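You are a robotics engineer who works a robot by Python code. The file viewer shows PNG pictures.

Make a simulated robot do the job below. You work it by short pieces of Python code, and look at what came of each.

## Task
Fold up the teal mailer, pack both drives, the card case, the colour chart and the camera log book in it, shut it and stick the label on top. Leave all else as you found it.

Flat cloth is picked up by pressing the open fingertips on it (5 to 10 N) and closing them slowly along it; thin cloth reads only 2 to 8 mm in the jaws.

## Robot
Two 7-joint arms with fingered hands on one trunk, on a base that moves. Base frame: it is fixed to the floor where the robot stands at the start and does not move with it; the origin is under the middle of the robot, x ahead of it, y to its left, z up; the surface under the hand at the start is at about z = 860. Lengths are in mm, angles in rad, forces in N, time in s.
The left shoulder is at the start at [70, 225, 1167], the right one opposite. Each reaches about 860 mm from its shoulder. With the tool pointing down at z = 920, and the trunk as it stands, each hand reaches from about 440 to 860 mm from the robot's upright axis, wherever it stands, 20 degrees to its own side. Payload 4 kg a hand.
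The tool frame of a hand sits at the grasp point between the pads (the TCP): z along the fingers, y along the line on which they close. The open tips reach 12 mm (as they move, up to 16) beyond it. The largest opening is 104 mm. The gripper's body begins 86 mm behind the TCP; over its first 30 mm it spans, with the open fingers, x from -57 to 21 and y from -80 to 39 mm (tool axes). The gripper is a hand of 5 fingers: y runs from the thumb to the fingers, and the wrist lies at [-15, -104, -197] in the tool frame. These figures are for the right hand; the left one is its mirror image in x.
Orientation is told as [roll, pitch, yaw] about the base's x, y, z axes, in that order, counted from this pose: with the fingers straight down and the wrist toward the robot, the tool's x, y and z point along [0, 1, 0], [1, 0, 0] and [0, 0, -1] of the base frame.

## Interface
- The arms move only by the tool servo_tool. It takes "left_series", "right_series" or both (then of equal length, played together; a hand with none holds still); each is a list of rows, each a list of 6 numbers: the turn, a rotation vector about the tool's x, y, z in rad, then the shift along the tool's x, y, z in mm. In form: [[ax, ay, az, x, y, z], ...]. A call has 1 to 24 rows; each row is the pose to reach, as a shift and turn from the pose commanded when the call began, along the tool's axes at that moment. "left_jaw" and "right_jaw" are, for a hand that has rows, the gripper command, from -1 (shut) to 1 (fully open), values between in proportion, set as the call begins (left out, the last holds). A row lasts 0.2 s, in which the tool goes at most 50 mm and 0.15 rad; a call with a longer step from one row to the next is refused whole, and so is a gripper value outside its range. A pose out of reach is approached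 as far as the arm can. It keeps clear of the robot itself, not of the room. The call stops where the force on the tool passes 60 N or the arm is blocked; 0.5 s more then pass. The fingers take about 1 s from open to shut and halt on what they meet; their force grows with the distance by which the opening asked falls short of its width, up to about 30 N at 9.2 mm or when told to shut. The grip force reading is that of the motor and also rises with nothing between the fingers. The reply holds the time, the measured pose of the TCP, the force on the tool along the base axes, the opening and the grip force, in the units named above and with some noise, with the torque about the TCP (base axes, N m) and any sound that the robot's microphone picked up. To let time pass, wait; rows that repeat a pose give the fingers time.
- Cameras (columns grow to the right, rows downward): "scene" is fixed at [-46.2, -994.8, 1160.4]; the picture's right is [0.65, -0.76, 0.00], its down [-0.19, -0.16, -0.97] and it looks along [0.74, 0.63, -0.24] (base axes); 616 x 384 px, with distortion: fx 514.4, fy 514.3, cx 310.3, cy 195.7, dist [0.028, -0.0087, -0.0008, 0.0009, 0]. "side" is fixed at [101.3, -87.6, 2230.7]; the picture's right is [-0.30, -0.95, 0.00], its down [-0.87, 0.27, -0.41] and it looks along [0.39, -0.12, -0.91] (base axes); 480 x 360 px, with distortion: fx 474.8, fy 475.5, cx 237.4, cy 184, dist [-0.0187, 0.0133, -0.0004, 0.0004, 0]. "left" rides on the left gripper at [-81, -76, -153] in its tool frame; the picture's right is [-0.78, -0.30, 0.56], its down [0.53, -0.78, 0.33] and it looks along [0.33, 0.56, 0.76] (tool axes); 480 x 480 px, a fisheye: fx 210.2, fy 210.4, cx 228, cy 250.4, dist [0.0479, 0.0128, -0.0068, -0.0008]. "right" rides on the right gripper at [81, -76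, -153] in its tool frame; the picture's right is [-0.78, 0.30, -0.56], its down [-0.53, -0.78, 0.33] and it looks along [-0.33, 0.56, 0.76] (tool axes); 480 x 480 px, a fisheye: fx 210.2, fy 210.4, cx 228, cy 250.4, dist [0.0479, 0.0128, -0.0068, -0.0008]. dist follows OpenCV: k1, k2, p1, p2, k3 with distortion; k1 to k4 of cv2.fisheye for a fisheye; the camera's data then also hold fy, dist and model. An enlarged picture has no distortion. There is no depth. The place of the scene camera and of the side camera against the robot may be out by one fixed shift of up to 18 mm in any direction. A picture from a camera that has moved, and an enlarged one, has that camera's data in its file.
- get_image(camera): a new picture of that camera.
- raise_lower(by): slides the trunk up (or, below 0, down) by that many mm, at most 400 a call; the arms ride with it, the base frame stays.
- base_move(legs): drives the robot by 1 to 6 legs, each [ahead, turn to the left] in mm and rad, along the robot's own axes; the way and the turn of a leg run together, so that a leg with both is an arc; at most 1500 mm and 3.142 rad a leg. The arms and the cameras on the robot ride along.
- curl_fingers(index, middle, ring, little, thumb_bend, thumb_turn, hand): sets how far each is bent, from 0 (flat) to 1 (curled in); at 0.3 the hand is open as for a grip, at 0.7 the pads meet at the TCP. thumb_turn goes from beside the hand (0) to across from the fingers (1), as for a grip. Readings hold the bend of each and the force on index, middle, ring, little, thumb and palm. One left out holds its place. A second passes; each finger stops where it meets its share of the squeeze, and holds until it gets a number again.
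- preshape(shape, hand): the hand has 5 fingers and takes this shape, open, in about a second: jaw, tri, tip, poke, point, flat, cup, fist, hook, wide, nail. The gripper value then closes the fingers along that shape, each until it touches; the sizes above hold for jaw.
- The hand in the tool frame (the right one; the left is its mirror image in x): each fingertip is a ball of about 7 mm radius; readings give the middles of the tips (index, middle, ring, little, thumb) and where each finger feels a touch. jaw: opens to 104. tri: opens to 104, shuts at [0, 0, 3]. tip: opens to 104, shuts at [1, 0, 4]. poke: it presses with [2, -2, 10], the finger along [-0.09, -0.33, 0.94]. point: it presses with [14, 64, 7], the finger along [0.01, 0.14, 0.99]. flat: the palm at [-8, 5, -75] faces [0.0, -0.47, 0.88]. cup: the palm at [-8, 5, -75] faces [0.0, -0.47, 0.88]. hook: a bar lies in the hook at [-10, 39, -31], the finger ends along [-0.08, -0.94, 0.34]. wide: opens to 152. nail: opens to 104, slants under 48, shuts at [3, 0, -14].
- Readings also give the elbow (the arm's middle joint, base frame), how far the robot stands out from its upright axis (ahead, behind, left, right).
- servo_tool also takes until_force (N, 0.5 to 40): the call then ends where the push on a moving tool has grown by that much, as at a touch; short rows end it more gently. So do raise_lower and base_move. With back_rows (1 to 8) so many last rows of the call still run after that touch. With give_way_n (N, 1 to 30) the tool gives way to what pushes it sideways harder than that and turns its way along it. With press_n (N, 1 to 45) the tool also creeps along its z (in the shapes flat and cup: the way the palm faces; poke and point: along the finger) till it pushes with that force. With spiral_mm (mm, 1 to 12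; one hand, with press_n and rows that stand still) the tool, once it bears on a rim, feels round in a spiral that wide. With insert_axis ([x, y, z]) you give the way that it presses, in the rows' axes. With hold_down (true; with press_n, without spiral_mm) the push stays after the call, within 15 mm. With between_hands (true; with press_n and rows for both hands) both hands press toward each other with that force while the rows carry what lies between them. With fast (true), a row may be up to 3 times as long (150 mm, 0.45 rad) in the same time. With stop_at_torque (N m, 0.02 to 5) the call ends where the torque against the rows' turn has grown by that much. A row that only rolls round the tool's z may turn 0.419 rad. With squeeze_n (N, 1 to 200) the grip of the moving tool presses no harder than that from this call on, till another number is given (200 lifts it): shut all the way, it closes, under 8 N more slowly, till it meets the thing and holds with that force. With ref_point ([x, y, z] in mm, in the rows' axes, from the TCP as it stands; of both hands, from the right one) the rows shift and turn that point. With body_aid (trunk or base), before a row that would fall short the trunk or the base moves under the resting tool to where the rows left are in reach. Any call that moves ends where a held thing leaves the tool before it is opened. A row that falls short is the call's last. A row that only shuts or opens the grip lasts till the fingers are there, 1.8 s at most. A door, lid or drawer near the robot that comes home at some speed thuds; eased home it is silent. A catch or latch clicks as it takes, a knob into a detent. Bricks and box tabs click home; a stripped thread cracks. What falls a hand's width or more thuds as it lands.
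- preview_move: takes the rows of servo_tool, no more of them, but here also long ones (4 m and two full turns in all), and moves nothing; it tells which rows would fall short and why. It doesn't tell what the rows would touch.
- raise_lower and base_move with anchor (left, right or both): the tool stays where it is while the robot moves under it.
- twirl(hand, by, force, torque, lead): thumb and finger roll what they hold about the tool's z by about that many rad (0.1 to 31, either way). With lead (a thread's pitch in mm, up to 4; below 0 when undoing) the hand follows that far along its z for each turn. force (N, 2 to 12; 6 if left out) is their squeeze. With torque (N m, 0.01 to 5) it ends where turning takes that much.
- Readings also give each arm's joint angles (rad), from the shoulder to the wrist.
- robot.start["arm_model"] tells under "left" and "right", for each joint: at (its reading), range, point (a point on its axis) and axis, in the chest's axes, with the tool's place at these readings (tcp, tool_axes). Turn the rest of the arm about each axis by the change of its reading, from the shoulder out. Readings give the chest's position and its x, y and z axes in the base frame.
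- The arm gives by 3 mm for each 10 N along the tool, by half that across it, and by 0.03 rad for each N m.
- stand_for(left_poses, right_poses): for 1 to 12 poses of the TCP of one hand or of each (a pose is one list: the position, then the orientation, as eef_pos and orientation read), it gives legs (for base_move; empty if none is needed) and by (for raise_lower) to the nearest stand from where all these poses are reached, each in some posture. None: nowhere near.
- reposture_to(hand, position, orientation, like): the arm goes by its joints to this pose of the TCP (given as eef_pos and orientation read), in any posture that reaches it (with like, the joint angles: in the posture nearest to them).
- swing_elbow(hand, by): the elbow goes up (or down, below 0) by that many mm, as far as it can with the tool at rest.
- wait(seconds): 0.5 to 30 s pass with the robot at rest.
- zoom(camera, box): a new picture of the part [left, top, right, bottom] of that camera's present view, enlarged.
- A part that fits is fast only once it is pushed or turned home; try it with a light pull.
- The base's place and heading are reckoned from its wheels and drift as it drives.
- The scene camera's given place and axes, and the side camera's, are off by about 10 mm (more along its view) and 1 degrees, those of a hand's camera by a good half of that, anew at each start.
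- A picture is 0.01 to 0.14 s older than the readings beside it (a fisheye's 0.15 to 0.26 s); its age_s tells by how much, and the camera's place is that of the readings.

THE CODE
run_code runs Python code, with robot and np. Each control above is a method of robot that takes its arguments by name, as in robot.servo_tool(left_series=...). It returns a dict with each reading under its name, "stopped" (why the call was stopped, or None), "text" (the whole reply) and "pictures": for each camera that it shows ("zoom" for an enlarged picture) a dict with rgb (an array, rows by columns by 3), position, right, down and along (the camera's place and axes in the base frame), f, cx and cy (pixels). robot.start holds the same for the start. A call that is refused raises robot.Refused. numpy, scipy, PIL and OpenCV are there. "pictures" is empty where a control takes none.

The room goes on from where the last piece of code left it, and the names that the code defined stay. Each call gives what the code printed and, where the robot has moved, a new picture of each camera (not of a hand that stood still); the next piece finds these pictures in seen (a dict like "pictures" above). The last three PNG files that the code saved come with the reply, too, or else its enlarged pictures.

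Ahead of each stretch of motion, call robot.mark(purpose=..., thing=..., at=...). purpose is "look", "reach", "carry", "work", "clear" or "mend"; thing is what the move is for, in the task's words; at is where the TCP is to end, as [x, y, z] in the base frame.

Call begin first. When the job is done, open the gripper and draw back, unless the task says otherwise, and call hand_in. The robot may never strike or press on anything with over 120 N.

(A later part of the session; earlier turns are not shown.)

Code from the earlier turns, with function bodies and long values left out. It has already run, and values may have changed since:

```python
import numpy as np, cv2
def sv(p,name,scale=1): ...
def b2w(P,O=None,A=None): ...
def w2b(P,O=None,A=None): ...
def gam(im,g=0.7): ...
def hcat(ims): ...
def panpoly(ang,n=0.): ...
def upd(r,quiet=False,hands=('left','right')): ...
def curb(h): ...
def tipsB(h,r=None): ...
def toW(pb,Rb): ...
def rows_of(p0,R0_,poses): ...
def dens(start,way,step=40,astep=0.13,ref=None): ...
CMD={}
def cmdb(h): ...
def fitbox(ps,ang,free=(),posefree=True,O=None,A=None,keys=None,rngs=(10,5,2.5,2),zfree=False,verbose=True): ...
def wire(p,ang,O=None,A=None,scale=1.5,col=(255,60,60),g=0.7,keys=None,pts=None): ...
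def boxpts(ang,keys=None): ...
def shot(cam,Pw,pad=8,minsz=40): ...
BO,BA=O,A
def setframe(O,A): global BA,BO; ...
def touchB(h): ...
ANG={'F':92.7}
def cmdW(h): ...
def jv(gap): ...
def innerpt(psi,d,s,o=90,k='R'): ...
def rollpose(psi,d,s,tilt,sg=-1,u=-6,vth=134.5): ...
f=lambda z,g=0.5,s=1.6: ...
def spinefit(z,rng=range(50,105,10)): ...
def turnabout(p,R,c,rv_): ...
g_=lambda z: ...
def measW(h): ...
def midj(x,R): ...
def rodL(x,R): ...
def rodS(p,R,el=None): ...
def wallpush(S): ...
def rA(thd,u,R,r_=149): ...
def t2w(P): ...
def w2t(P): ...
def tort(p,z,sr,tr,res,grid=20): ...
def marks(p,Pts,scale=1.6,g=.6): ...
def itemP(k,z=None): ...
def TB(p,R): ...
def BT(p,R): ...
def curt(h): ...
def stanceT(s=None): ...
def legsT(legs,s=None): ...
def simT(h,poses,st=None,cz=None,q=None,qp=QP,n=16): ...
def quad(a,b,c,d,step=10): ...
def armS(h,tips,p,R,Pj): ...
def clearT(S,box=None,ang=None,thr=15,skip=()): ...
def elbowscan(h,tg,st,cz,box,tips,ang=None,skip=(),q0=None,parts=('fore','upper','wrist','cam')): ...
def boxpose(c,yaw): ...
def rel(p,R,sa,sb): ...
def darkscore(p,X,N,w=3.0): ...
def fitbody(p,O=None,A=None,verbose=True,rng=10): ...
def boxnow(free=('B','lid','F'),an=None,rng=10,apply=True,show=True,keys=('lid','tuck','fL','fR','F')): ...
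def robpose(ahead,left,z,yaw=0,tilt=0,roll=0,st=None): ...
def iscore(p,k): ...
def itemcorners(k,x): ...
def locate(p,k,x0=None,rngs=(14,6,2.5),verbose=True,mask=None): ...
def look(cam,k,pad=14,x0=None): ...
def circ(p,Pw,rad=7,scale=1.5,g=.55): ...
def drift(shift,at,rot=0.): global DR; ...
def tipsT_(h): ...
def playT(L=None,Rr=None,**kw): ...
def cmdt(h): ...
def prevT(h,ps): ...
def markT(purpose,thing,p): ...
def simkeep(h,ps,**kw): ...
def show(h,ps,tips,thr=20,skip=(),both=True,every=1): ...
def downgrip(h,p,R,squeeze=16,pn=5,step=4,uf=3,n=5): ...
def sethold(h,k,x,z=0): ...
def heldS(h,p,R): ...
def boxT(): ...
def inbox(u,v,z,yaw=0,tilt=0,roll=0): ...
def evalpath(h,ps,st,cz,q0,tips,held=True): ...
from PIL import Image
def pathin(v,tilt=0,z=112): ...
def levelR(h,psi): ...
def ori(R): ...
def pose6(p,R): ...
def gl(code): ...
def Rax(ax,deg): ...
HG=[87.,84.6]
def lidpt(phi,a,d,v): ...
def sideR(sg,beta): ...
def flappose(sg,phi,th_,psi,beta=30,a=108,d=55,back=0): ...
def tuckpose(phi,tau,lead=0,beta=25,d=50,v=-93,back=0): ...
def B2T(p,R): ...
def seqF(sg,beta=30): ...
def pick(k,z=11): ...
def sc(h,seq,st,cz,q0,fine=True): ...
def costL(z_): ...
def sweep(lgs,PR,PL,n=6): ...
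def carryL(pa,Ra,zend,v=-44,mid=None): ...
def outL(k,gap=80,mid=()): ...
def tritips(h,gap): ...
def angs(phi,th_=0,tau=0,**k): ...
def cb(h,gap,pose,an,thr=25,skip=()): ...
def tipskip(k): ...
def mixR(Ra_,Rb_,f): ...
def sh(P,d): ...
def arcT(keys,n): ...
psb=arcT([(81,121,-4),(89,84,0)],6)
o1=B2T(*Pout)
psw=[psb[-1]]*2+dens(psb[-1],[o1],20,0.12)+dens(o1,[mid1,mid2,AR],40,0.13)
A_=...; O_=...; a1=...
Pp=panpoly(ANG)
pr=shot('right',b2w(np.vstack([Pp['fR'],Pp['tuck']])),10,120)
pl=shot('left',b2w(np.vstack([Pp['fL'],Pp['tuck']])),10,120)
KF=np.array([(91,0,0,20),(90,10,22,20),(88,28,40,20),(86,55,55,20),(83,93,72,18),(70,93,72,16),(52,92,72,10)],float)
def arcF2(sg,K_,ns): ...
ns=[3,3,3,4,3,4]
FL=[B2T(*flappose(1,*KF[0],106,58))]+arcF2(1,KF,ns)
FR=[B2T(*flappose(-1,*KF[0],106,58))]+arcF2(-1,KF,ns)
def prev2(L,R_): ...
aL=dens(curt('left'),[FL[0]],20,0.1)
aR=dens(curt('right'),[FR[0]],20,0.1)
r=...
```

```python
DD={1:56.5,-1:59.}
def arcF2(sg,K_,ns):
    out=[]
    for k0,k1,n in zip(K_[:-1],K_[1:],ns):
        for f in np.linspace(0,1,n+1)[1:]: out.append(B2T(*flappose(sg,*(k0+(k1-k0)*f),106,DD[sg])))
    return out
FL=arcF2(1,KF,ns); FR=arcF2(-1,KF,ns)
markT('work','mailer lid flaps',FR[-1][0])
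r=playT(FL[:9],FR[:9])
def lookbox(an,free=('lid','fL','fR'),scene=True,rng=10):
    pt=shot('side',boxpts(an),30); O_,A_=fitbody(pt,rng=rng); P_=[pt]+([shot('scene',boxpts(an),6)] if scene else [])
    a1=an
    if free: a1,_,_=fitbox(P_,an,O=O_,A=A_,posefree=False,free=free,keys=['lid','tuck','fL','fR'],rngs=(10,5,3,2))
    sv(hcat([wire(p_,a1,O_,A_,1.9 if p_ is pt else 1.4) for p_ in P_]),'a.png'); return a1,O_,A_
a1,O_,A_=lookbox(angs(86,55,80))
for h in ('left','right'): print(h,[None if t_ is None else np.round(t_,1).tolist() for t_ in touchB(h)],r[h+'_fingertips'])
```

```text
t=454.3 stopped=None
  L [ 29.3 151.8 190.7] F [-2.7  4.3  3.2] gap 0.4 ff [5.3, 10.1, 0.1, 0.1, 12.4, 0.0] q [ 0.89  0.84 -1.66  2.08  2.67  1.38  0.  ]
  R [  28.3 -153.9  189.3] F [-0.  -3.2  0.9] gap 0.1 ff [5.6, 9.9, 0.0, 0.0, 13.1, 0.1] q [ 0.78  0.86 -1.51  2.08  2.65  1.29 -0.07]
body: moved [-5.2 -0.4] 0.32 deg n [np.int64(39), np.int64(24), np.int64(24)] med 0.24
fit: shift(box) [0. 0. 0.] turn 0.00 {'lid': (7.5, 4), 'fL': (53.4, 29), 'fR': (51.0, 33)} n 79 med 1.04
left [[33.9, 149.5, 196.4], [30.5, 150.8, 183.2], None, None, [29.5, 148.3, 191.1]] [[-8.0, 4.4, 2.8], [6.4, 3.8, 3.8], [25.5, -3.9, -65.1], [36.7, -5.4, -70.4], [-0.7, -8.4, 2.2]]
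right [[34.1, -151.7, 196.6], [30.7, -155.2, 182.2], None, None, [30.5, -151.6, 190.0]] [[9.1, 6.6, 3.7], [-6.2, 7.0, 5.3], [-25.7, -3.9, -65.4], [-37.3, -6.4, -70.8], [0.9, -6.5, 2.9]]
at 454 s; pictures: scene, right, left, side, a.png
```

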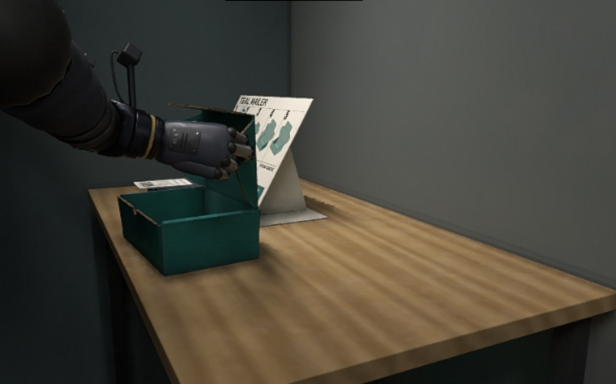

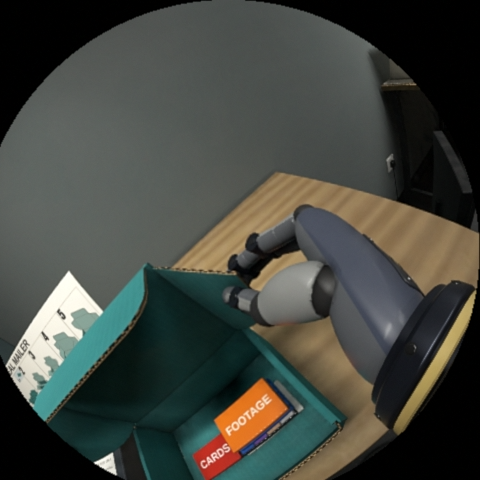

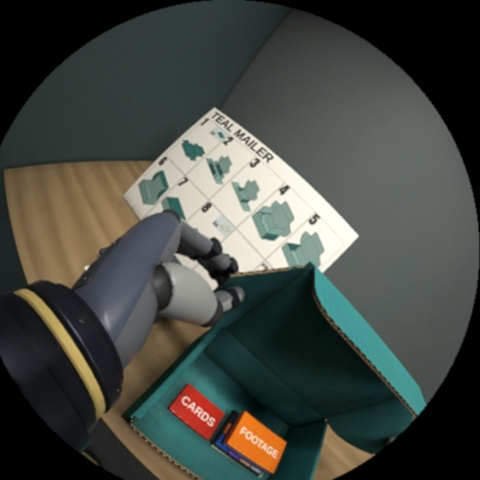

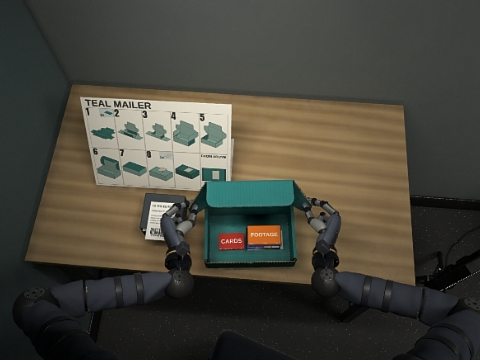

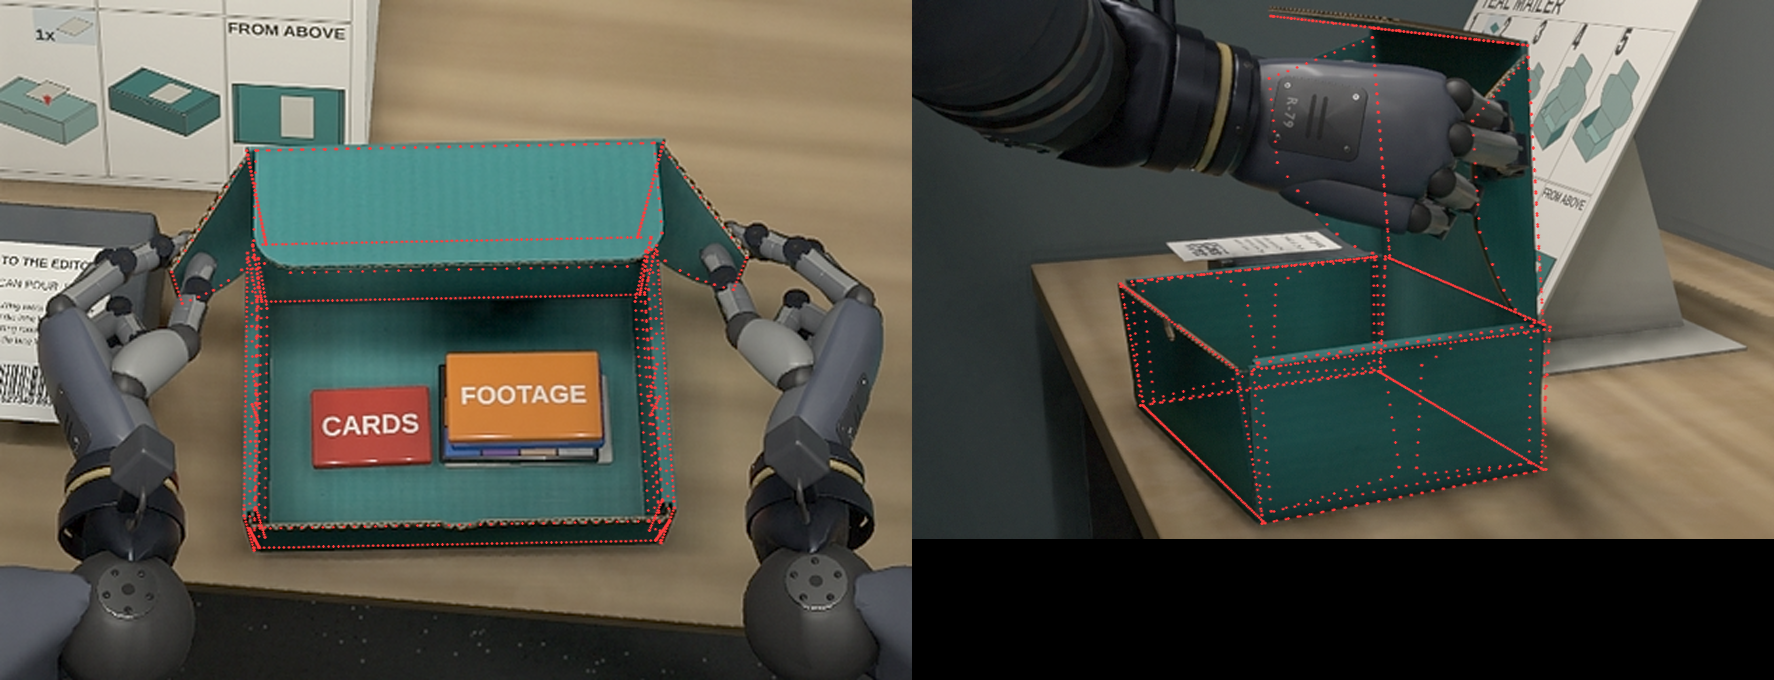

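```python
setframe(O_,A_); ANG.update({k:float(v) for k,v in a1.items()}); phi0=180-ANG['B']-ANG['lid']
def pinchpt(h):
    T_=tipsB(h); return ((T_[0]+T_[1])/2+T_[4])/2
def flapco(sg,P,phi):
    f=np.radians(phi); du,dz=P[0]-HG[0],P[2]-HG[1]; a_=-du*np.cos(f)+dz*np.sin(f); dp=-du*np.sin(f)-dz*np.cos(f); w=sg*P[1]-115
    return a_,np.hypot(dp,w),np.degrees(np.arctan2(dp,w))
AA={}
for h,sg in (('left',1),('right',-1)):
    P=pinchpt(h); a_,d_,t_=flapco(sg,P,phi0); print(h,P.round(1),round(a_,1),round(d_,1),round(t_,1),(P-curb(h)[0])@curb(h)[1]); AA[sg]=a_; DD[sg]=d_
def arcF3(sg,K_,ns):
    out=[]
    for k0,k1,n in zip(K_[:-1],K_[1:],ns):
        for f in np.linspace(0,1,n+1)[1:]:
            k=k0+(k1-k0)*f; s_=1-k[4]/121; p,R=flappose(sg,*k[:4],AA[sg]*s_,DD[sg]*s_); out.append(B2T(p,R))
    return out
K2=np.array([(phi0,56,55,20,1),(85,76,65,21,2.5),(82,96,73,22,3)],float)
FL=arcF3(1,K2,[3,3]); FR=arcF3(-1,K2,[3,3]); pv=prev2(FL,FR); print(pv[:120])
if pv.startswith('every'):
    r=playT(FL,FR); a1,O_,A_=lookbox(angs(82,93,80))
    for h in ('left','right'): print(h,pinchpt(h).round(1),[None if t_ is None else np.round(t_,1).tolist() for t_ in touchB(h)],r[h+'_fingertips'])
```

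```text
left [ 36.4 148.6 190.4] 108.2 57.3 54.1 [-0.7 -2.1  2.8]
right [  36.  -151.7  189.1] 106.9 59.6 52.0 [1.2 0.1 3.7]
every row is in reach
left fingertips at the last pose, as now bent (base frame): [[558.0, -116.0, 1050.0], [555.0, -114
t=456.3 stopped=None
  L [ 14.9 112.8 184.8] F [0.2 3.6 1.5] gap 0.9 ff [5.1, 11.9, 0.0, 0.1, 13.2, 0.0] q [ 0.73  0.51 -1.5   2.    2.66  1.87 -0.13]
  R [  13.  -111.6  182.8] F [-0.6 -4.   1.7] gap 0.1 ff [6.2, 11.7, 0.1, 0.1, 13.4, 0.1] q [ 0.65  0.53 -1.41  2.    2.6   1.77 -0.2 ]
body: moved [ 0.  -0.5] 0.22 deg n [np.int64(22), np.int64(6), np.int64(6)] med 0.13
fit: shift(box) [0. 0. 0.] turn 0.00 {'lid': (11.1, 3), 'fL': (85.0, 21), 'fR': (87.9, 20)} n 68 med 1.07
left [ 17.1 109.1 184.9] [[22.0, 110.4, 190.7], [22.0, 110.7, 178.2], None, None, [13.8, 106.7, 186.9]] [[-8.9, 5.6, 2.8], [6.6, 3.3, 3.1], [25.5, -3.9, -65.1], [36.7, -5.4, -70.4], [-1.5, -10.4, 2.8]]
right [  16.3 -109.7  182.8] [[21.6, -111.3, 189.4], [22.0, -112.4, 176.9], None, None, [13.0, -107.8, 184.1]] [[7.9, 6.7, 2.5], [-5.3, 6.2, 3.5], [-25.7, -3.9, -65.4], [-37.3, -6.4, -70.8], [1.5, -8.4, 3.9]]
at 456 s; pictures: scene, right, left, side, a.png
```

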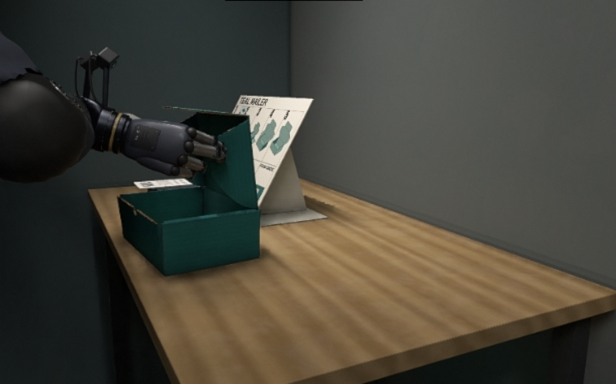

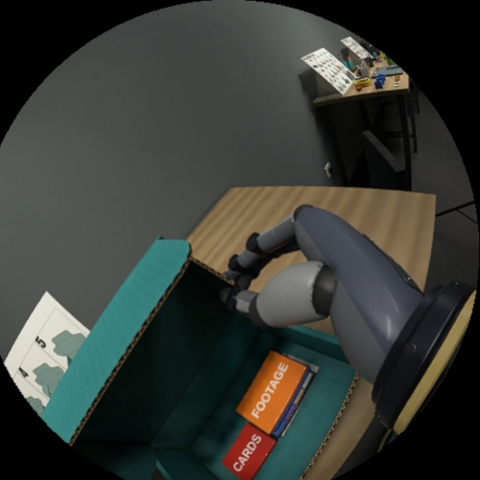

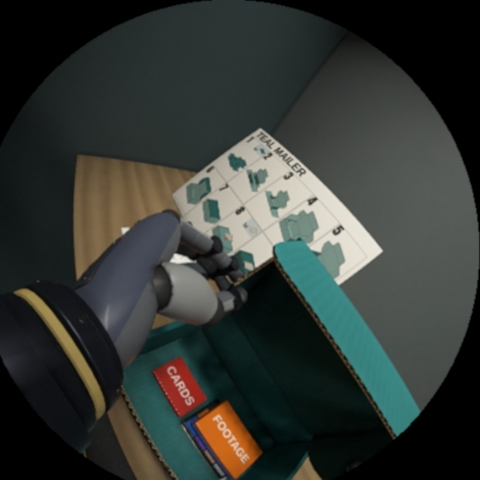

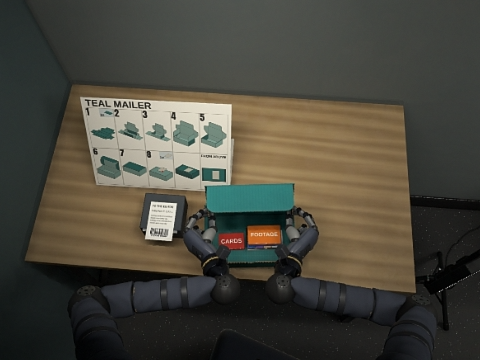

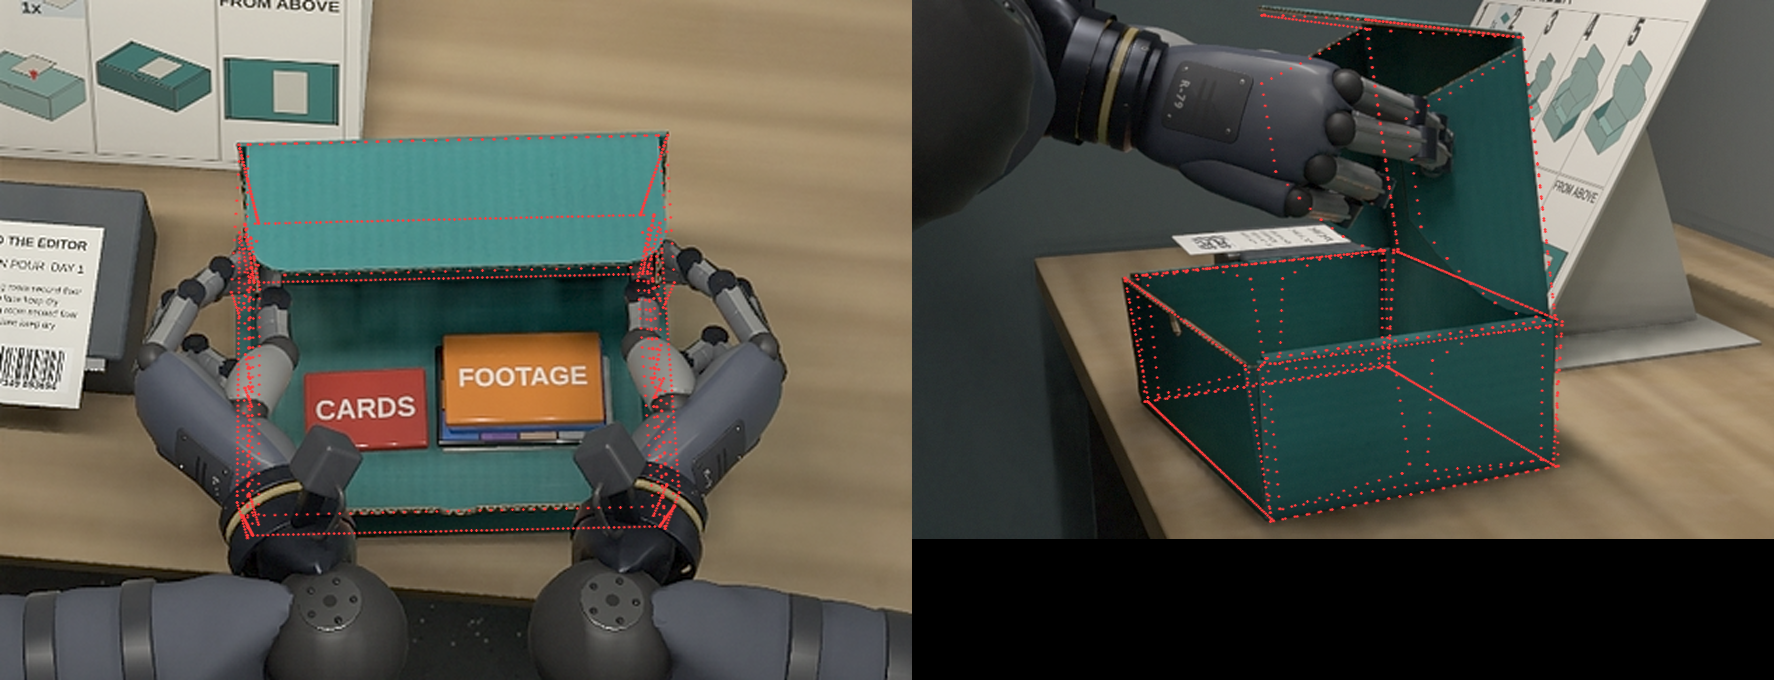

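```python
K3=np.array([(82,96,73,22,3),(68,96,73,16,4.5),(52,93,72,9,5)],float)
FL=arcF3(1,K3,[3,4]); FR=arcF3(-1,K3,[3,4]); pv=prev2(FL,FR); print(pv[:120])
if pv.startswith('every'):
    markT('work','mailer lid',FR[-1][0])
    r=playT(FL,FR); a1,O_,A_=lookbox(angs(53,91,80),free=('lid',))
    for h in ('left','right'): print(h,pinchpt(h).round(1),[None if t_ is None else np.round(t_,1).tolist() for t_ in touchB(h)],r[h+'_fingertips'])
```

```text
every row is in reach
left fingertips at the last pose, as now bent (base frame): [[522.0, -102.0, 1002.0], [519.0, -102
t=458.1 stopped=None
  L [-24.3 112.8 137.7] F [-2.2  4.4  4.6] gap 0.0 ff [5.3, 11.6, 0.1, 0.0, 13.6, 0.0] q [ 0.43  0.5  -1.45  1.85  2.21  1.72  0.07]
  R [ -24.4 -114.   133.2] F [-2.3 -1.9  0.9] gap 0.1 ff [6.2, 10.8, 0.0, 0.0, 14.7, 0.0] q [ 0.46  0.53 -1.48  1.85  2.23  1.67  0.1 ]
body: moved [ 1.6 -1.1] 0.64 deg n [np.int64(38), np.int64(17), np.int64(20)] med 0.16
fit: shift(box) [0. 0. 0.] turn 0.00 {'lid': (40.5, 2)} n 78 med 1.37
left [-22.  109.2 137.7] [[-18.3, 110.6, 145.4], [-14.9, 111.4, 132.6], None, None, [-26.5, 107.4, 137.4]] [[-8.9, 5.6, 2.8], [7.3, 3.4, 4.9], [25.5, -3.9, -65.1], [36.7, -5.4, -70.4], [-0.2, -10.0, 2.7]]
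right [ -20.8 -113.7  134. ] [[-16.0, -114.6, 141.9], [-15.9, -114.3, 124.6], None, None, [-23.7, -111.4, 134.6]] [[9.3, 8.7, 3.6], [-9.2, 7.9, 4.0], [-25.7, -3.9, -65.4], [-37.3, -6.4, -70.8], [2.7, -6.7, 3.0]]
at 458 s; pictures: scene, right, left, side, a.png
```

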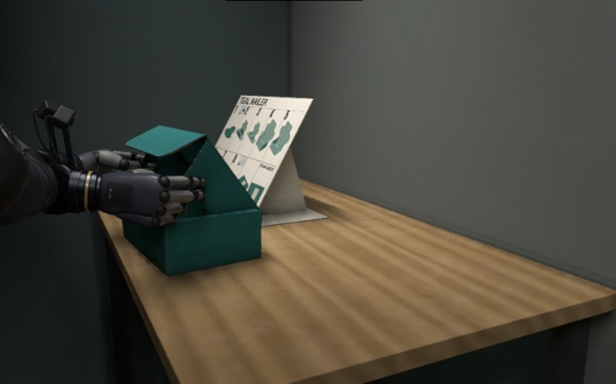

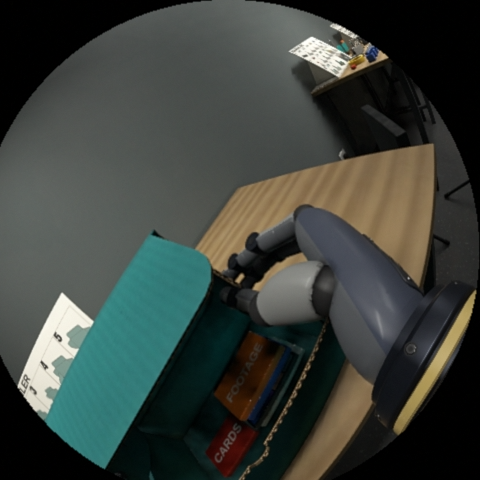

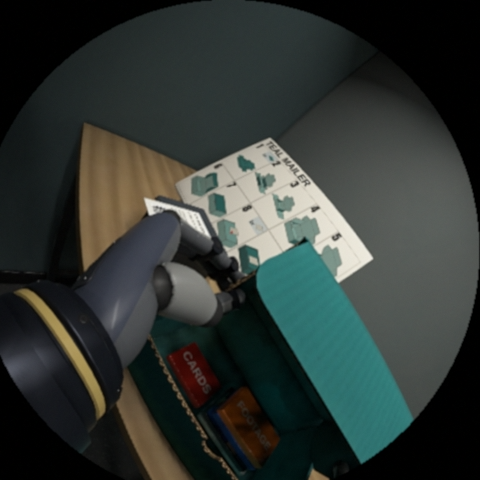

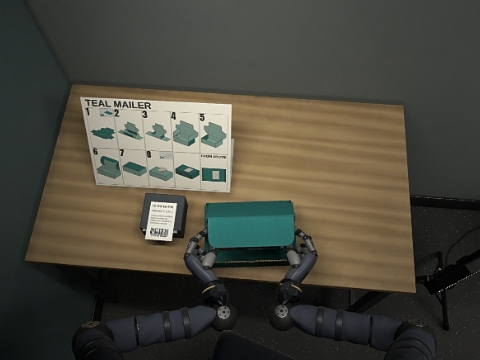

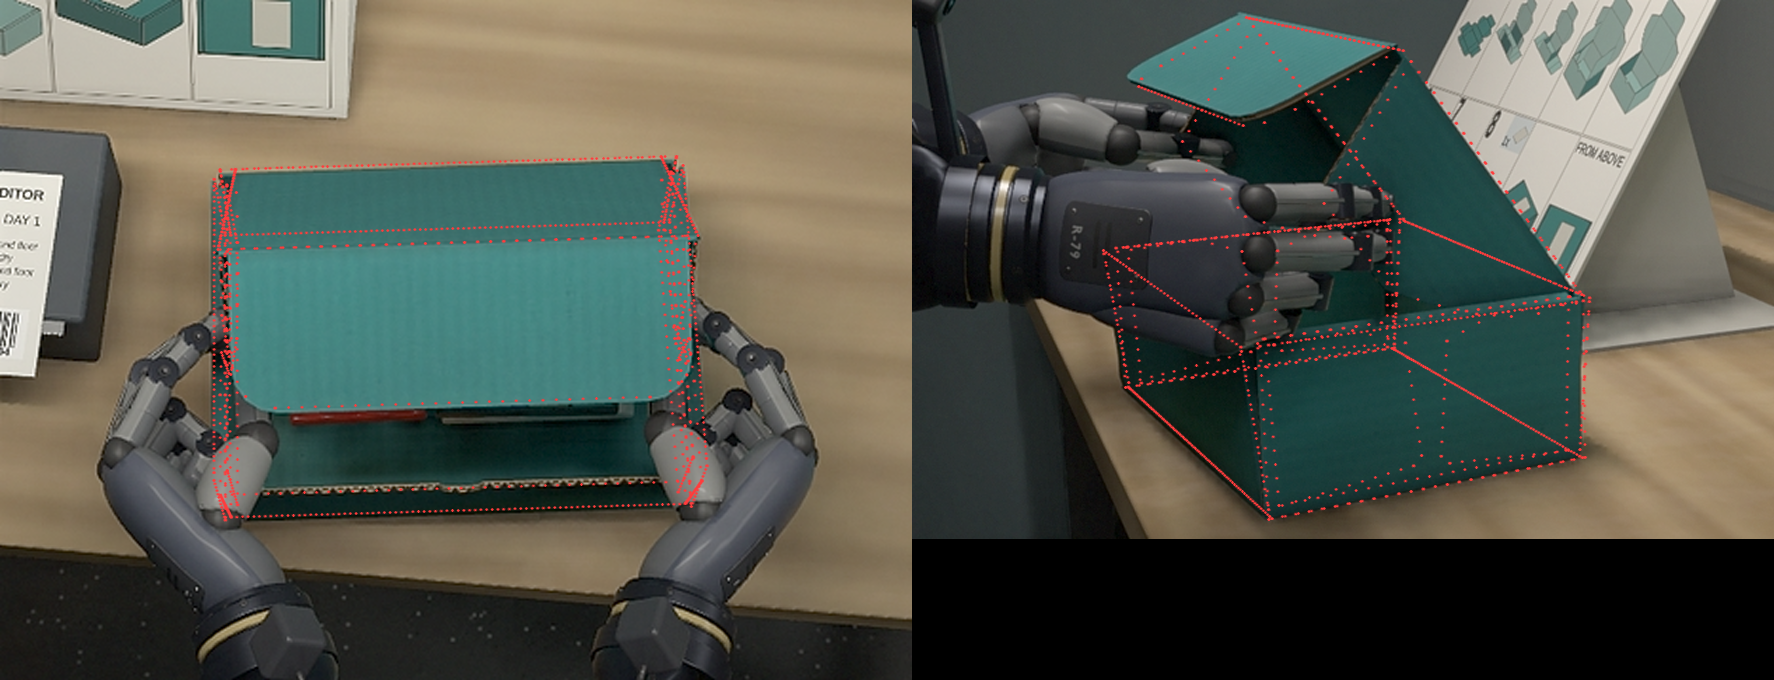

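```python
setframe(O_,A_)
pt=shot('side',boxpts(a1),30); pz=shot('scene',boxpts(a1),6)
a2,_,_=fitbox([pt,pz],{**a1,'B':88.,'lid':38.,'tuck':77.},O=BO,A=BA,posefree=False,free=('B','lid','tuck','F'),keys=['B','lid','tuck','fR','F'],rngs=(8,4,2,2)); print({k:round(a2[k],1) for k in ('B','lid','tuck','F')})
pl=shot('left',b2w([[80,118,85],[10,118,85],[40,100,60],[60,118,120]]),12,60); p2=shot('side',b2w([[90,130,85],[-30,100,85],[0,115,200]]),6,40); p3=shot('scene',b2w([[90,-120,85],[0,-120,85],[60,-120,120]]),6,40)
sv(hcat([f(pl,.45,1.3),f(p2,.5,1.3),f(p3,.5,1.3)]),'a.png'); sv(hcat([wire(pt,a2,BO,BA,1.6),wire(pz,a2,BO,BA,1.6)]),'b.png')
```

```text
fit: shift(box) [0. 0. 0.] turn 0.00 {'B': (89.0, 3), 'lid': (36.1, 1), 'tuck': (80.2, 78), 'F': (83.6, 30)} n 129 med 0.53
{'B': np.float64(89.0), 'lid': np.float64(36.1), 'tuck': np.float64(80.2), 'F': np.float64(83.6)}
at 458 s; pictures: b.png
```

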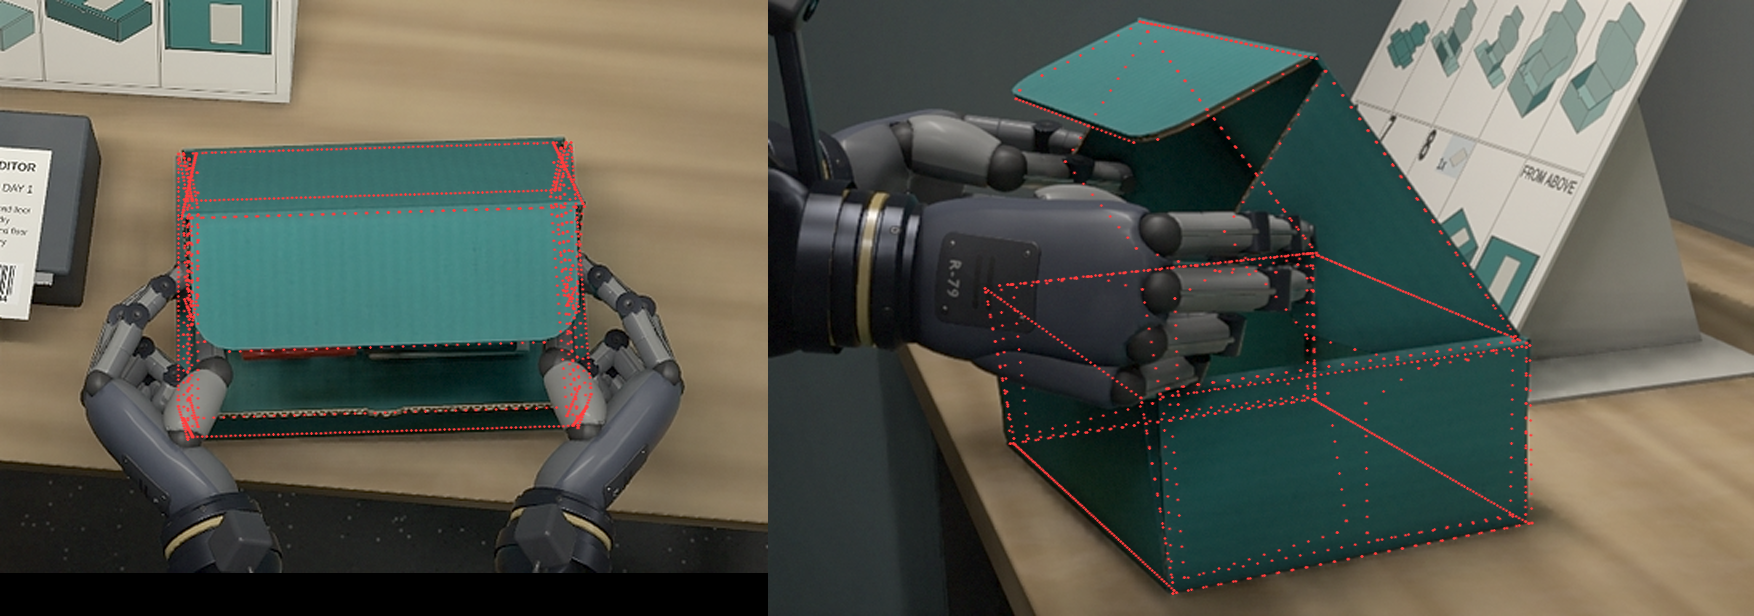

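```python
ANG.update({k:float(v) for k,v in a2.items()})
def up_(p,g=.5,s=1.3): return cv2.resize(gam(p['rgb'],g),None,fx=s,fy=s,interpolation=cv2.INTER_CUBIC)
sv(hcat([up_(pl,.42),up_(p2),up_(p3)]),'c.png')
```

```text
at 458 s; pictures: none, as the robot has not moved
```

```python
im=hcat([up_(pl,.42),up_(p2),up_(p3)]); print(im.shape,im.dtype)
Image.fromarray(im).save('a.png')
import os; print(os.getcwd(),[(n,os.path.getsize(n)) for n in ('a.png','b.png','c.png') if os.path.exists(n)])
```

```text
(624, 2049, 3) uint8
/workdir/runs/start0 [('a.png', 1152814), ('b.png', 1147326), ('c.png', 1152814)]
at 458 s; pictures: none, as the robot has not moved
```

```python
Image.fromarray(hcat([up_(pl,.42,1.15),up_(p2,.5,1.15),up_(p3,.5,1.15)])).save('a.png')
```

```text
at 458 s; pictures: a.png
```

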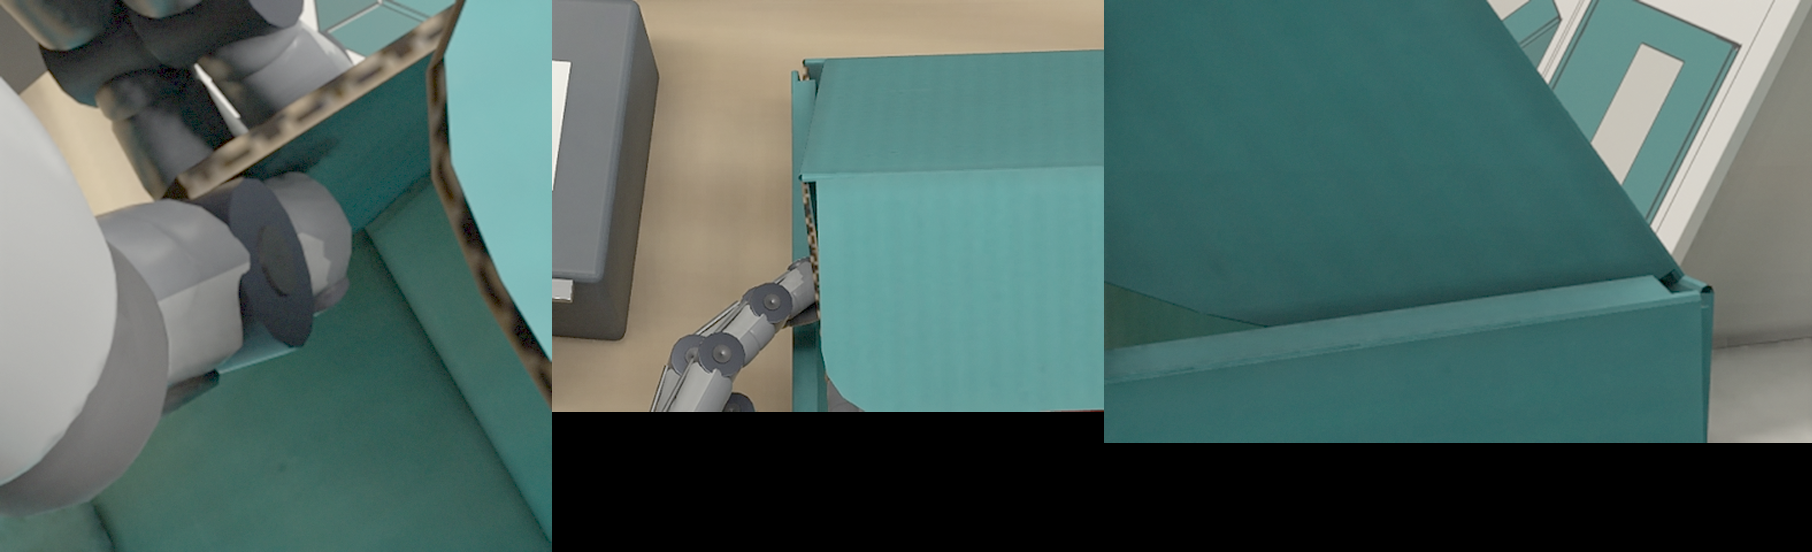

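```python
HG[:]=[85.,84.6]; GAPC=68.
def lidgrip(phi,tau,af=100,dt=50,v=0,lift=0.,tilt=None):
    "fingers on the lid, thumb on the tuck; the hand slides along the lid as tau changes"
    t_=np.radians(tau); th_a=159+dt*np.cos(t_)+8.2*np.sin(t_); th_d=dt*np.sin(t_)-8.2*np.cos(t_)
    Lg=GAPC+14.5; dd=th_d+8.2+lift; da=np.sqrt(Lg**2-dd**2)
    Pf=lidpt(phi,th_a-da,-8.2-lift,v); Pt=lidpt(phi,th_a,th_d,v); y=(Pf-Pt)/Lg
    if tilt is not None: y=np.array([np.cos(np.radians(tilt)),0,np.sin(np.radians(tilt))])
    x=np.array([0,1.,0]); z=np.cross(x,y); R=np.c_[x,y,z]
    return Pf-R@[0,GAPC/2+7,3.9],R
for phi,tau,lift in [(55,70,4),(55,78,2),(48,88,0),(38,100,0),(29,100,0),(23,100,0)]:
    P=lidgrip(phi,tau,lift=lift); an={**angs(phi,89,max(tau,80)),'B':87.5}; an['lid']=180-phi-87.5
    print(phi,tau,P[0].round(),'tilt %.0f'%np.degrees(np.arcsin(P[1][2,1])),cb('right',GAPC,P,an)[:8])
```

```text
55 70 [-15.   0. 205.] tilt -12 [(3, 'middle_tip', 'lid'), (4, 'index_tip', 'lid'), (9, 'thumb_tip', 'tuck'), (13, 'middle', 'lid'), (14, 'index', 'lid'), (18, 'thumb', 'tuck')]
55 78 [-14.   0. 199.] tilt -11 [(1, 'middle_tip', 'lid'), (2, 'index_tip', 'lid'), (2, 'thumb_tip', 'tuck'), (11, 'middle', 'lid'), (11, 'thumb', 'tuck'), (12, 'index', 'lid'), (22, 'ring', 'lid'), (22, 'ring', 'tuck')]
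48 88 [-23.   0. 178.] tilt -3 [(-1, 'middle_tip', 'lid'), (0, 'index_tip', 'lid'), (0, 'thumb_tip', 'tuck'), (9, 'thumb', 'tuck'), (9, 'middle', 'lid'), (10, 'index', 'lid'), (18, 'ring', 'lid'), (18, 'ring', 'tuck')]
38 100 [-30.   0. 151.] tilt 8 [(-1, 'middle_tip', 'lid'), (0, 'index_tip', 'lid'), (0, 'thumb_tip', 'tuck'), (7, 'thumb', 'tuck'), (9, 'middle', 'lid'), (9, 'index', 'lid'), (16, 'ring', 'lid'), (16, 'ring', 'tuck')]
29 100 [-39.   0. 133.] tilt 17 [(-1, 'middle_tip', 'lid'), (0, 'index_tip', 'lid'), (0, 'thumb_tip', 'tuck'), (7, 'thumb', 'tuck'), (9, 'middle', 'lid'), (9, 'index', 'lid'), (16, 'ring', 'lid'), (16, 'ring', 'tuck')]
23 100 [-44.   0. 119.] tilt 23 [(-1, 'middle_tip', 'lid'), (0, 'index_tip', 'lid'), (0, 'thumb_tip', 'tuck'), (7, 'thumb', 'tuck'), (9, 'middle', 'lid'), (9, 'index', 'lid'), (11, 'thumb_tip', 'F'), (16, 'ring', 'lid')]
at 458 s; pictures: none, as the robot has not moved
```

```python
pLb,RLb=cmdb('left'); pRb,RRb=cmdb('right'); print(pinchpt('left').round(1),pinchpt('right').round(1))
relL=(pLb+[-1,7,1.5],RLb); relR=(pRb+[-1,-5,0.5],RRb)
Ptop=lidgrip(55,70,lift=4); Ptop2=lidgrip(55,76,lift=1.5)
e1=(relR[0]-RRb[:,2]*30+[0,-4,0],RRb); e2=(e1[0]+[-8,-62,14],mixR(RRb,Ptop[1],.08)); e3=(np.array([-50,-180,225.]),mixR(RRb,Ptop[1],.45)); e4=(np.array([-25,-100,258.]),mixR(RRb,Ptop[1],.8)); e5=(np.array([-10,-10,240.]),Ptop[1])
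pb_=dens(relR,[e1],12,.1)+dens(e1,[e2,e3,e4,e5],36,.13)+dens(e5,[Ptop],14,.1); psX=[B2T(*x) for x in pb_]; print(len(psX))
sm=simkeep('right',psX)
for i,((p,R),s) in enumerate(zip(psX,sm)): print(pb_[i][0].round(),'e%.0f'%s[1],s[0].round(1),clearT(armS('right',tritips('right',26 if i<7 else GAPC),p,R,s[2]),thr=25,skip=('base',))[:3])
fin=[B2T(*lidgrip(*k)) for k in [(48,88),(38,100),(23,100)]]+[B2T(*lidgrip(23,100,tilt=-4)),B2T(*lidgrip(0,100,tilt=-4))]
print(prevT('right',psX[1::2]+[psX[-1]]+fin))
```

```text
[-22.3 110.6 137.7] [ -23.6 -112.4  134. ]
23
[ -37. -121.  133.] e0 [ 0.4  0.6 -1.5  1.9  2.2  1.7  0.1] [(5, 'thumb_tip', 'fR'), (6, 'thumb', 'fR'), (16, 'index_tip', 'fR')]
[ -46. -125.  135.] e0 [ 0.4  0.6 -1.5  1.9  2.2  1.7  0.1] [(2, 'thumb_tip', 'fR'), (8, 'thumb', 'fR'), (21, 'index_tip', 'fR')]
[ -55. -130.  137.] e0 [ 0.4  0.6 -1.5  2.   2.2  1.7  0.1] [(5, 'thumb_tip', 'fR'), (13, 'thumb', 'fR'), (25, 'index_tip', 'fR')]
[ -59. -161.  144.] e0 [ 0.4  0.7 -1.5  2.   2.2  1.6  0.1] [(22, 'thumb_tip', 'fR')]
[ -63. -192.  151.] e0 [ 0.5  0.9 -1.5  2.1  2.3  1.6  0.1] []
[ -61. -190.  163.] e0 [ 0.5  1.  -1.5  2.2  2.3  1.5 -0. ] []
[ -59. -188.  175.] e0 [ 0.6  1.  -1.5  2.3  2.4  1.4 -0.2] []
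[ -57. -186.  188.] e0 [ 0.6  1.1 -1.5  2.3  2.6  1.4 -0.3] []
[ -54. -184.  200.] e0 [ 0.7  1.1 -1.5  2.4  2.7  1.3 -0.4] []
[ -52. -182.  213.] e18 [ 0.8  1.1 -1.5  2.4  2.8  1.3 -0.6] []
[ -50. -180.  225.] e100 [ 0.9  1.2 -1.5  2.5  2.8  1.3 -0.7] []
[ -46. -167.  230.] e157 [ 1.   1.1 -1.5  2.5  2.8  1.3 -0.8] []
[ -42. -153.  236.] e202 [ 1.   1.1 -1.5  2.5  2.8  1.3 -0.9] []
[ -38. -140.  242.] e240 [ 1.   1.  -1.5  2.5  2.8  1.4 -1. ] []
[ -33. -127.  247.] e271 [ 1.   1.  -1.4  2.5  2.8  1.4 -1.2] []
[ -29. -113.  252.] e293 [ 0.8  0.8 -1.1  2.5  2.8  1.6 -1.4] []
[ -25. -100.  258.] e216 [ 0.5  0.2 -0.5  2.3  2.8  1.9 -2.2] []
[-20. -70. 252.] e3 [ 0.4 -0.3 -0.2  2.1  2.8  2.  -2.9] []
[-15. -40. 246.] e3 [ 0.5 -0.4 -0.3  2.   2.8  2.  -3. ] []
[-10. -10. 240.] e14 [ 0.5 -0.4 -0.3  1.8  2.8  2.  -3. ] []
[-12.  -7. 228.] e0 [ 0.5 -0.4 -0.3  1.8  2.8  2.  -3. ] [(22, 'index_tip', 'lid'), (22, 'middle_tip', 'lid')]
[-13.  -3. 217.] e0 [ 0.5 -0.4 -0.3  1.8  2.8  2.  -2.9] [(13, 'middle_tip', 'lid'), (14, 'index_tip', 'lid'), (18, 'thumb_tip', 'tuck')]
[-15.   0. 205.] e0 [ 0.4 -0.4 -0.4  1.8  2.8  1.9 -2.9] [(5, 'middle_tip', 'lid'), (6, 'index_tip', 'lid'), (8, 'thumb_tip', 'tuck')]
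right hand would fall short: row 6, 7, 8, 9, 10, 11, 12, 13, 14, 15 (row 6: joint 5 at its end (1 is at the shoulder); short by 26.0 mm and 0.244 rad; another posture of the arm reaches the last pose; with body_aid the robot looks for a place from which the rows are in reach)
right fingertips at the last pose, as now bent (base frame): [[466.0, -196.0, 956.0], [460.0, -215.0, 956.0], [450.0, -229.0, 1027.0], [445.0, -240.0, 1032.0], [449.0, -199.0, 958.0]]
at 458 s; pictures: scene, side
```

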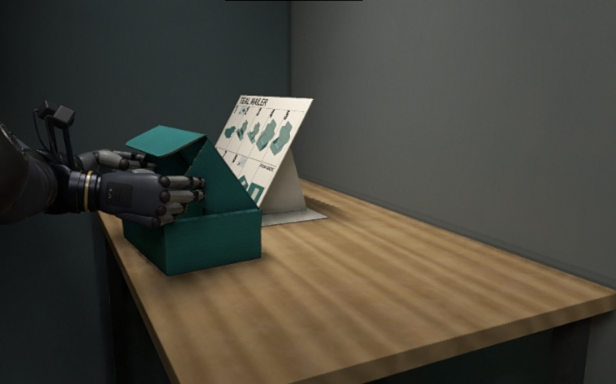

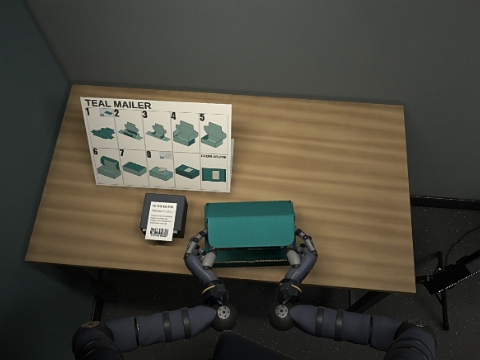

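```python
def oriS(psi,beta,tl=0): return Rax([0,1,0],-tl)@Rax([0,0,1],-psi)@sideR(-1,beta)
def rollg(P,ro):
    c_=P[0]+P[1]@[0,0,3.9]; R=P[1]@Rax([0,1,0],ro); return c_-R@[0,0,3.9],R
for ro in (0,15):
    Ptop=rollg(lidgrip(55,70,lift=4),ro); 
    e1=(relR[0]-RRb[:,2]*30+[0,-2,0],RRb); e2=(e1[0]+[-2,-62,12],oriS(62,12)); e3=(np.array([-10,-195,205.]),oriS(25,25)); e4=(np.array([0,-125,256.]),oriS(5,52,-6)); e5=(np.array([-10,-15,240.]),Ptop[1])
    pb_=dens(relR,[e1],12,.1)+dens(e1,[e2,e3,e4,e5],36,.135)+dens(e5,[Ptop],14,.1); psX=[B2T(*x) for x in pb_]; print(len(psX),Ptop[1][:,2].round(2))
    fin=[B2T(*rollg(lidgrip(*k),ro)) for k in [(48,88),(38,100),(23,100)]]+[B2T(*rollg(lidgrip(23,100,tilt=-4),ro)),B2T(*rollg(lidgrip(0,100,tilt=-4),ro))]
    sm=simkeep('right',psX+fin)
    for i,((p,R),s) in enumerate(zip(psX+fin,sm)):
        if i>2 and i%2==0 or i>=len(psX): print(w2b(t2w(p)).round(),'e%.0f'%s[1],s[0].round(1),clearT(armS('right',tritips('right',26 if i<7 else GAPC),p,R,s[2]),thr=25,skip=('base',))[:2] if i<len(psX) else '')
    print(prevT('right',psX[1::2]+[psX[-1]]+fin)[:250])
```

```text
25 [-0.2  0.  -1. ]
[ -57. -190.  149.] e0 [ 0.5  0.9 -1.5  2.1  2.2  1.4  0.2] []
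[ -42. -191.  168.] e0 [ 0.6  1.1 -1.6  2.2  2.3  1.1  0.2] []
[ -26. -193.  186.] e0 [ 0.7  1.2 -1.5  2.2  2.4  0.8  0.1] []
[ -10. -195.  205.] e0 [ 0.9  1.3 -1.5  2.1  2.5  0.4  0. ] []
[  -6. -167.  226.] e10 [ 1.8  1.2 -2.4  2.1  2.8  0.4 -0.2] []
[  -2. -139.  246.] e177 [ 2.2  0.8 -2.5  2.1  2.8  0.3 -0. ] []
[  -2. -107.  254.] e272 [ 2.4  0.5 -2.5  2.1  2.8  0.2  0.2] []
[ -5. -70. 248.] e298 [ 2.5  0.1 -2.5  2.1  2.8  0.1  0.5] []
[ -8. -33. 243.] e261 [ 2.6 -0.3 -2.5  2.   2.8 -0.   0.7] []
[-12. -10. 229.] e217 [ 2.5 -0.4 -2.5  1.9  2.5 -0.2  1.1] [(22, 'index_tip', 'lid'), (22, 'middle_tip', 'lid')]
[-15.  -0. 205.] e123 [ 2.3 -0.3 -2.5  1.8  1.8 -0.3  1.7] [(5, 'middle_tip', 'lid'), (6, 'index_tip', 'lid')]
[-23.   0. 179.] e19 [ 2.2 -0.1 -2.5  1.9  1.1 -0.7  2.3] 
[-30.  -0. 152.] e3 [ 2.  -0.1 -2.5  2.   0.7 -1.   2.6] 
[-44.  -0. 120.] e11 [ 1.7 -0.1 -2.5  2.   0.4 -1.5  2.7] 
[-45.   0. 139.] e0 [ 2.  -0.  -2.5  1.9  0.9 -0.9  2.3] 
[-56.  -0. 100.] e0 [ 1.8 -0.  -2.5  1.9  0.8 -0.9  2.4] 
right hand would fall short: row 7, 8, 9, 10, 11, 12, 13, 14, 15, 16, 17, 18 (row 7: joint 3, 5 at its end (1 is at the shoulder); short by 6.0 mm and 0.035 rad; another posture of the arm reaches the last pose; with body_aid the robot looks for a pl
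23 [-0.2  0.3 -0.9]
[ -57. -190.  149.] e0 [ 0.5  0.9 -1.5  2.1  2.2  1.4  0.2] []
[ -42. -191.  168.] e0 [ 0.6  1.1 -1.6  2.2  2.3  1.1  0.2] []
[ -26. -193.  186.] e0 [ 0.7  1.2 -1.5  2.2  2.4  0.8  0.1] []
[ -10. -195.  205.] e0 [ 0.9  1.3 -1.5  2.1  2.5  0.4  0. ] []
[  -6. -167.  226.] e10 [ 1.8  1.2 -2.4  2.1  2.8  0.4 -0.2] []
[  -2. -139.  246.] e177 [ 2.2  0.8 -2.5  2.1  2.8  0.3 -0. ] []
[ -2. -98. 252.] e259 [ 2.4  0.5 -2.5  2.1  2.8  0.2  0.2] []
[ -8. -43. 244.] e258 [ 2.4  0.  -2.5  2.1  2.8  0.1  0.6] []
[-12. -10. 229.] e239 [ 2.4 -0.2 -2.5  2.   2.8  0.   0.7] [(20, 'middle_tip', 'lid'), (23, 'index_tip', 'lid')]
[-15.  -1. 205.] e251 [ 2.4 -0.2 -2.5  2.   2.8  0.1  0.7] [(4, 'middle_tip', 'lid'), (7, 'index_tip', 'lid')]
[-23.  -1. 178.] e318 [ 2.4 -0.4 -2.5  2.1  2.8  0.4  0.8] 
[-30.  -1. 152.] e400 [ 2.3 -0.4 -2.5  2.2  2.8  0.7  0.6] 
[-44.  -1. 120.] e206 [ 1.7  0.1 -2.5  2.1  2.8  1.4 -0.3] 
[-45.  -1. 138.] e330 [ 2.1 -0.  -2.5  2.1  2.8  0.6  0.1] 
[-56.  -1. 100.] e353 [ 2.  -0.1 -2.5  2.1  2.8  0.7  0.2] 
right hand would fall short: row 7, 8, 9, 10, 11, 12, 13, 14, 15, 16, 17 (row 7: joint 3, 5 at its end (1 is at the shoulder); short by 6.0 mm and 0.035 rad; another posture of the arm reaches the last pose; with body_aid the robot looks for a place
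at 458 s; pictures: scene, side
```

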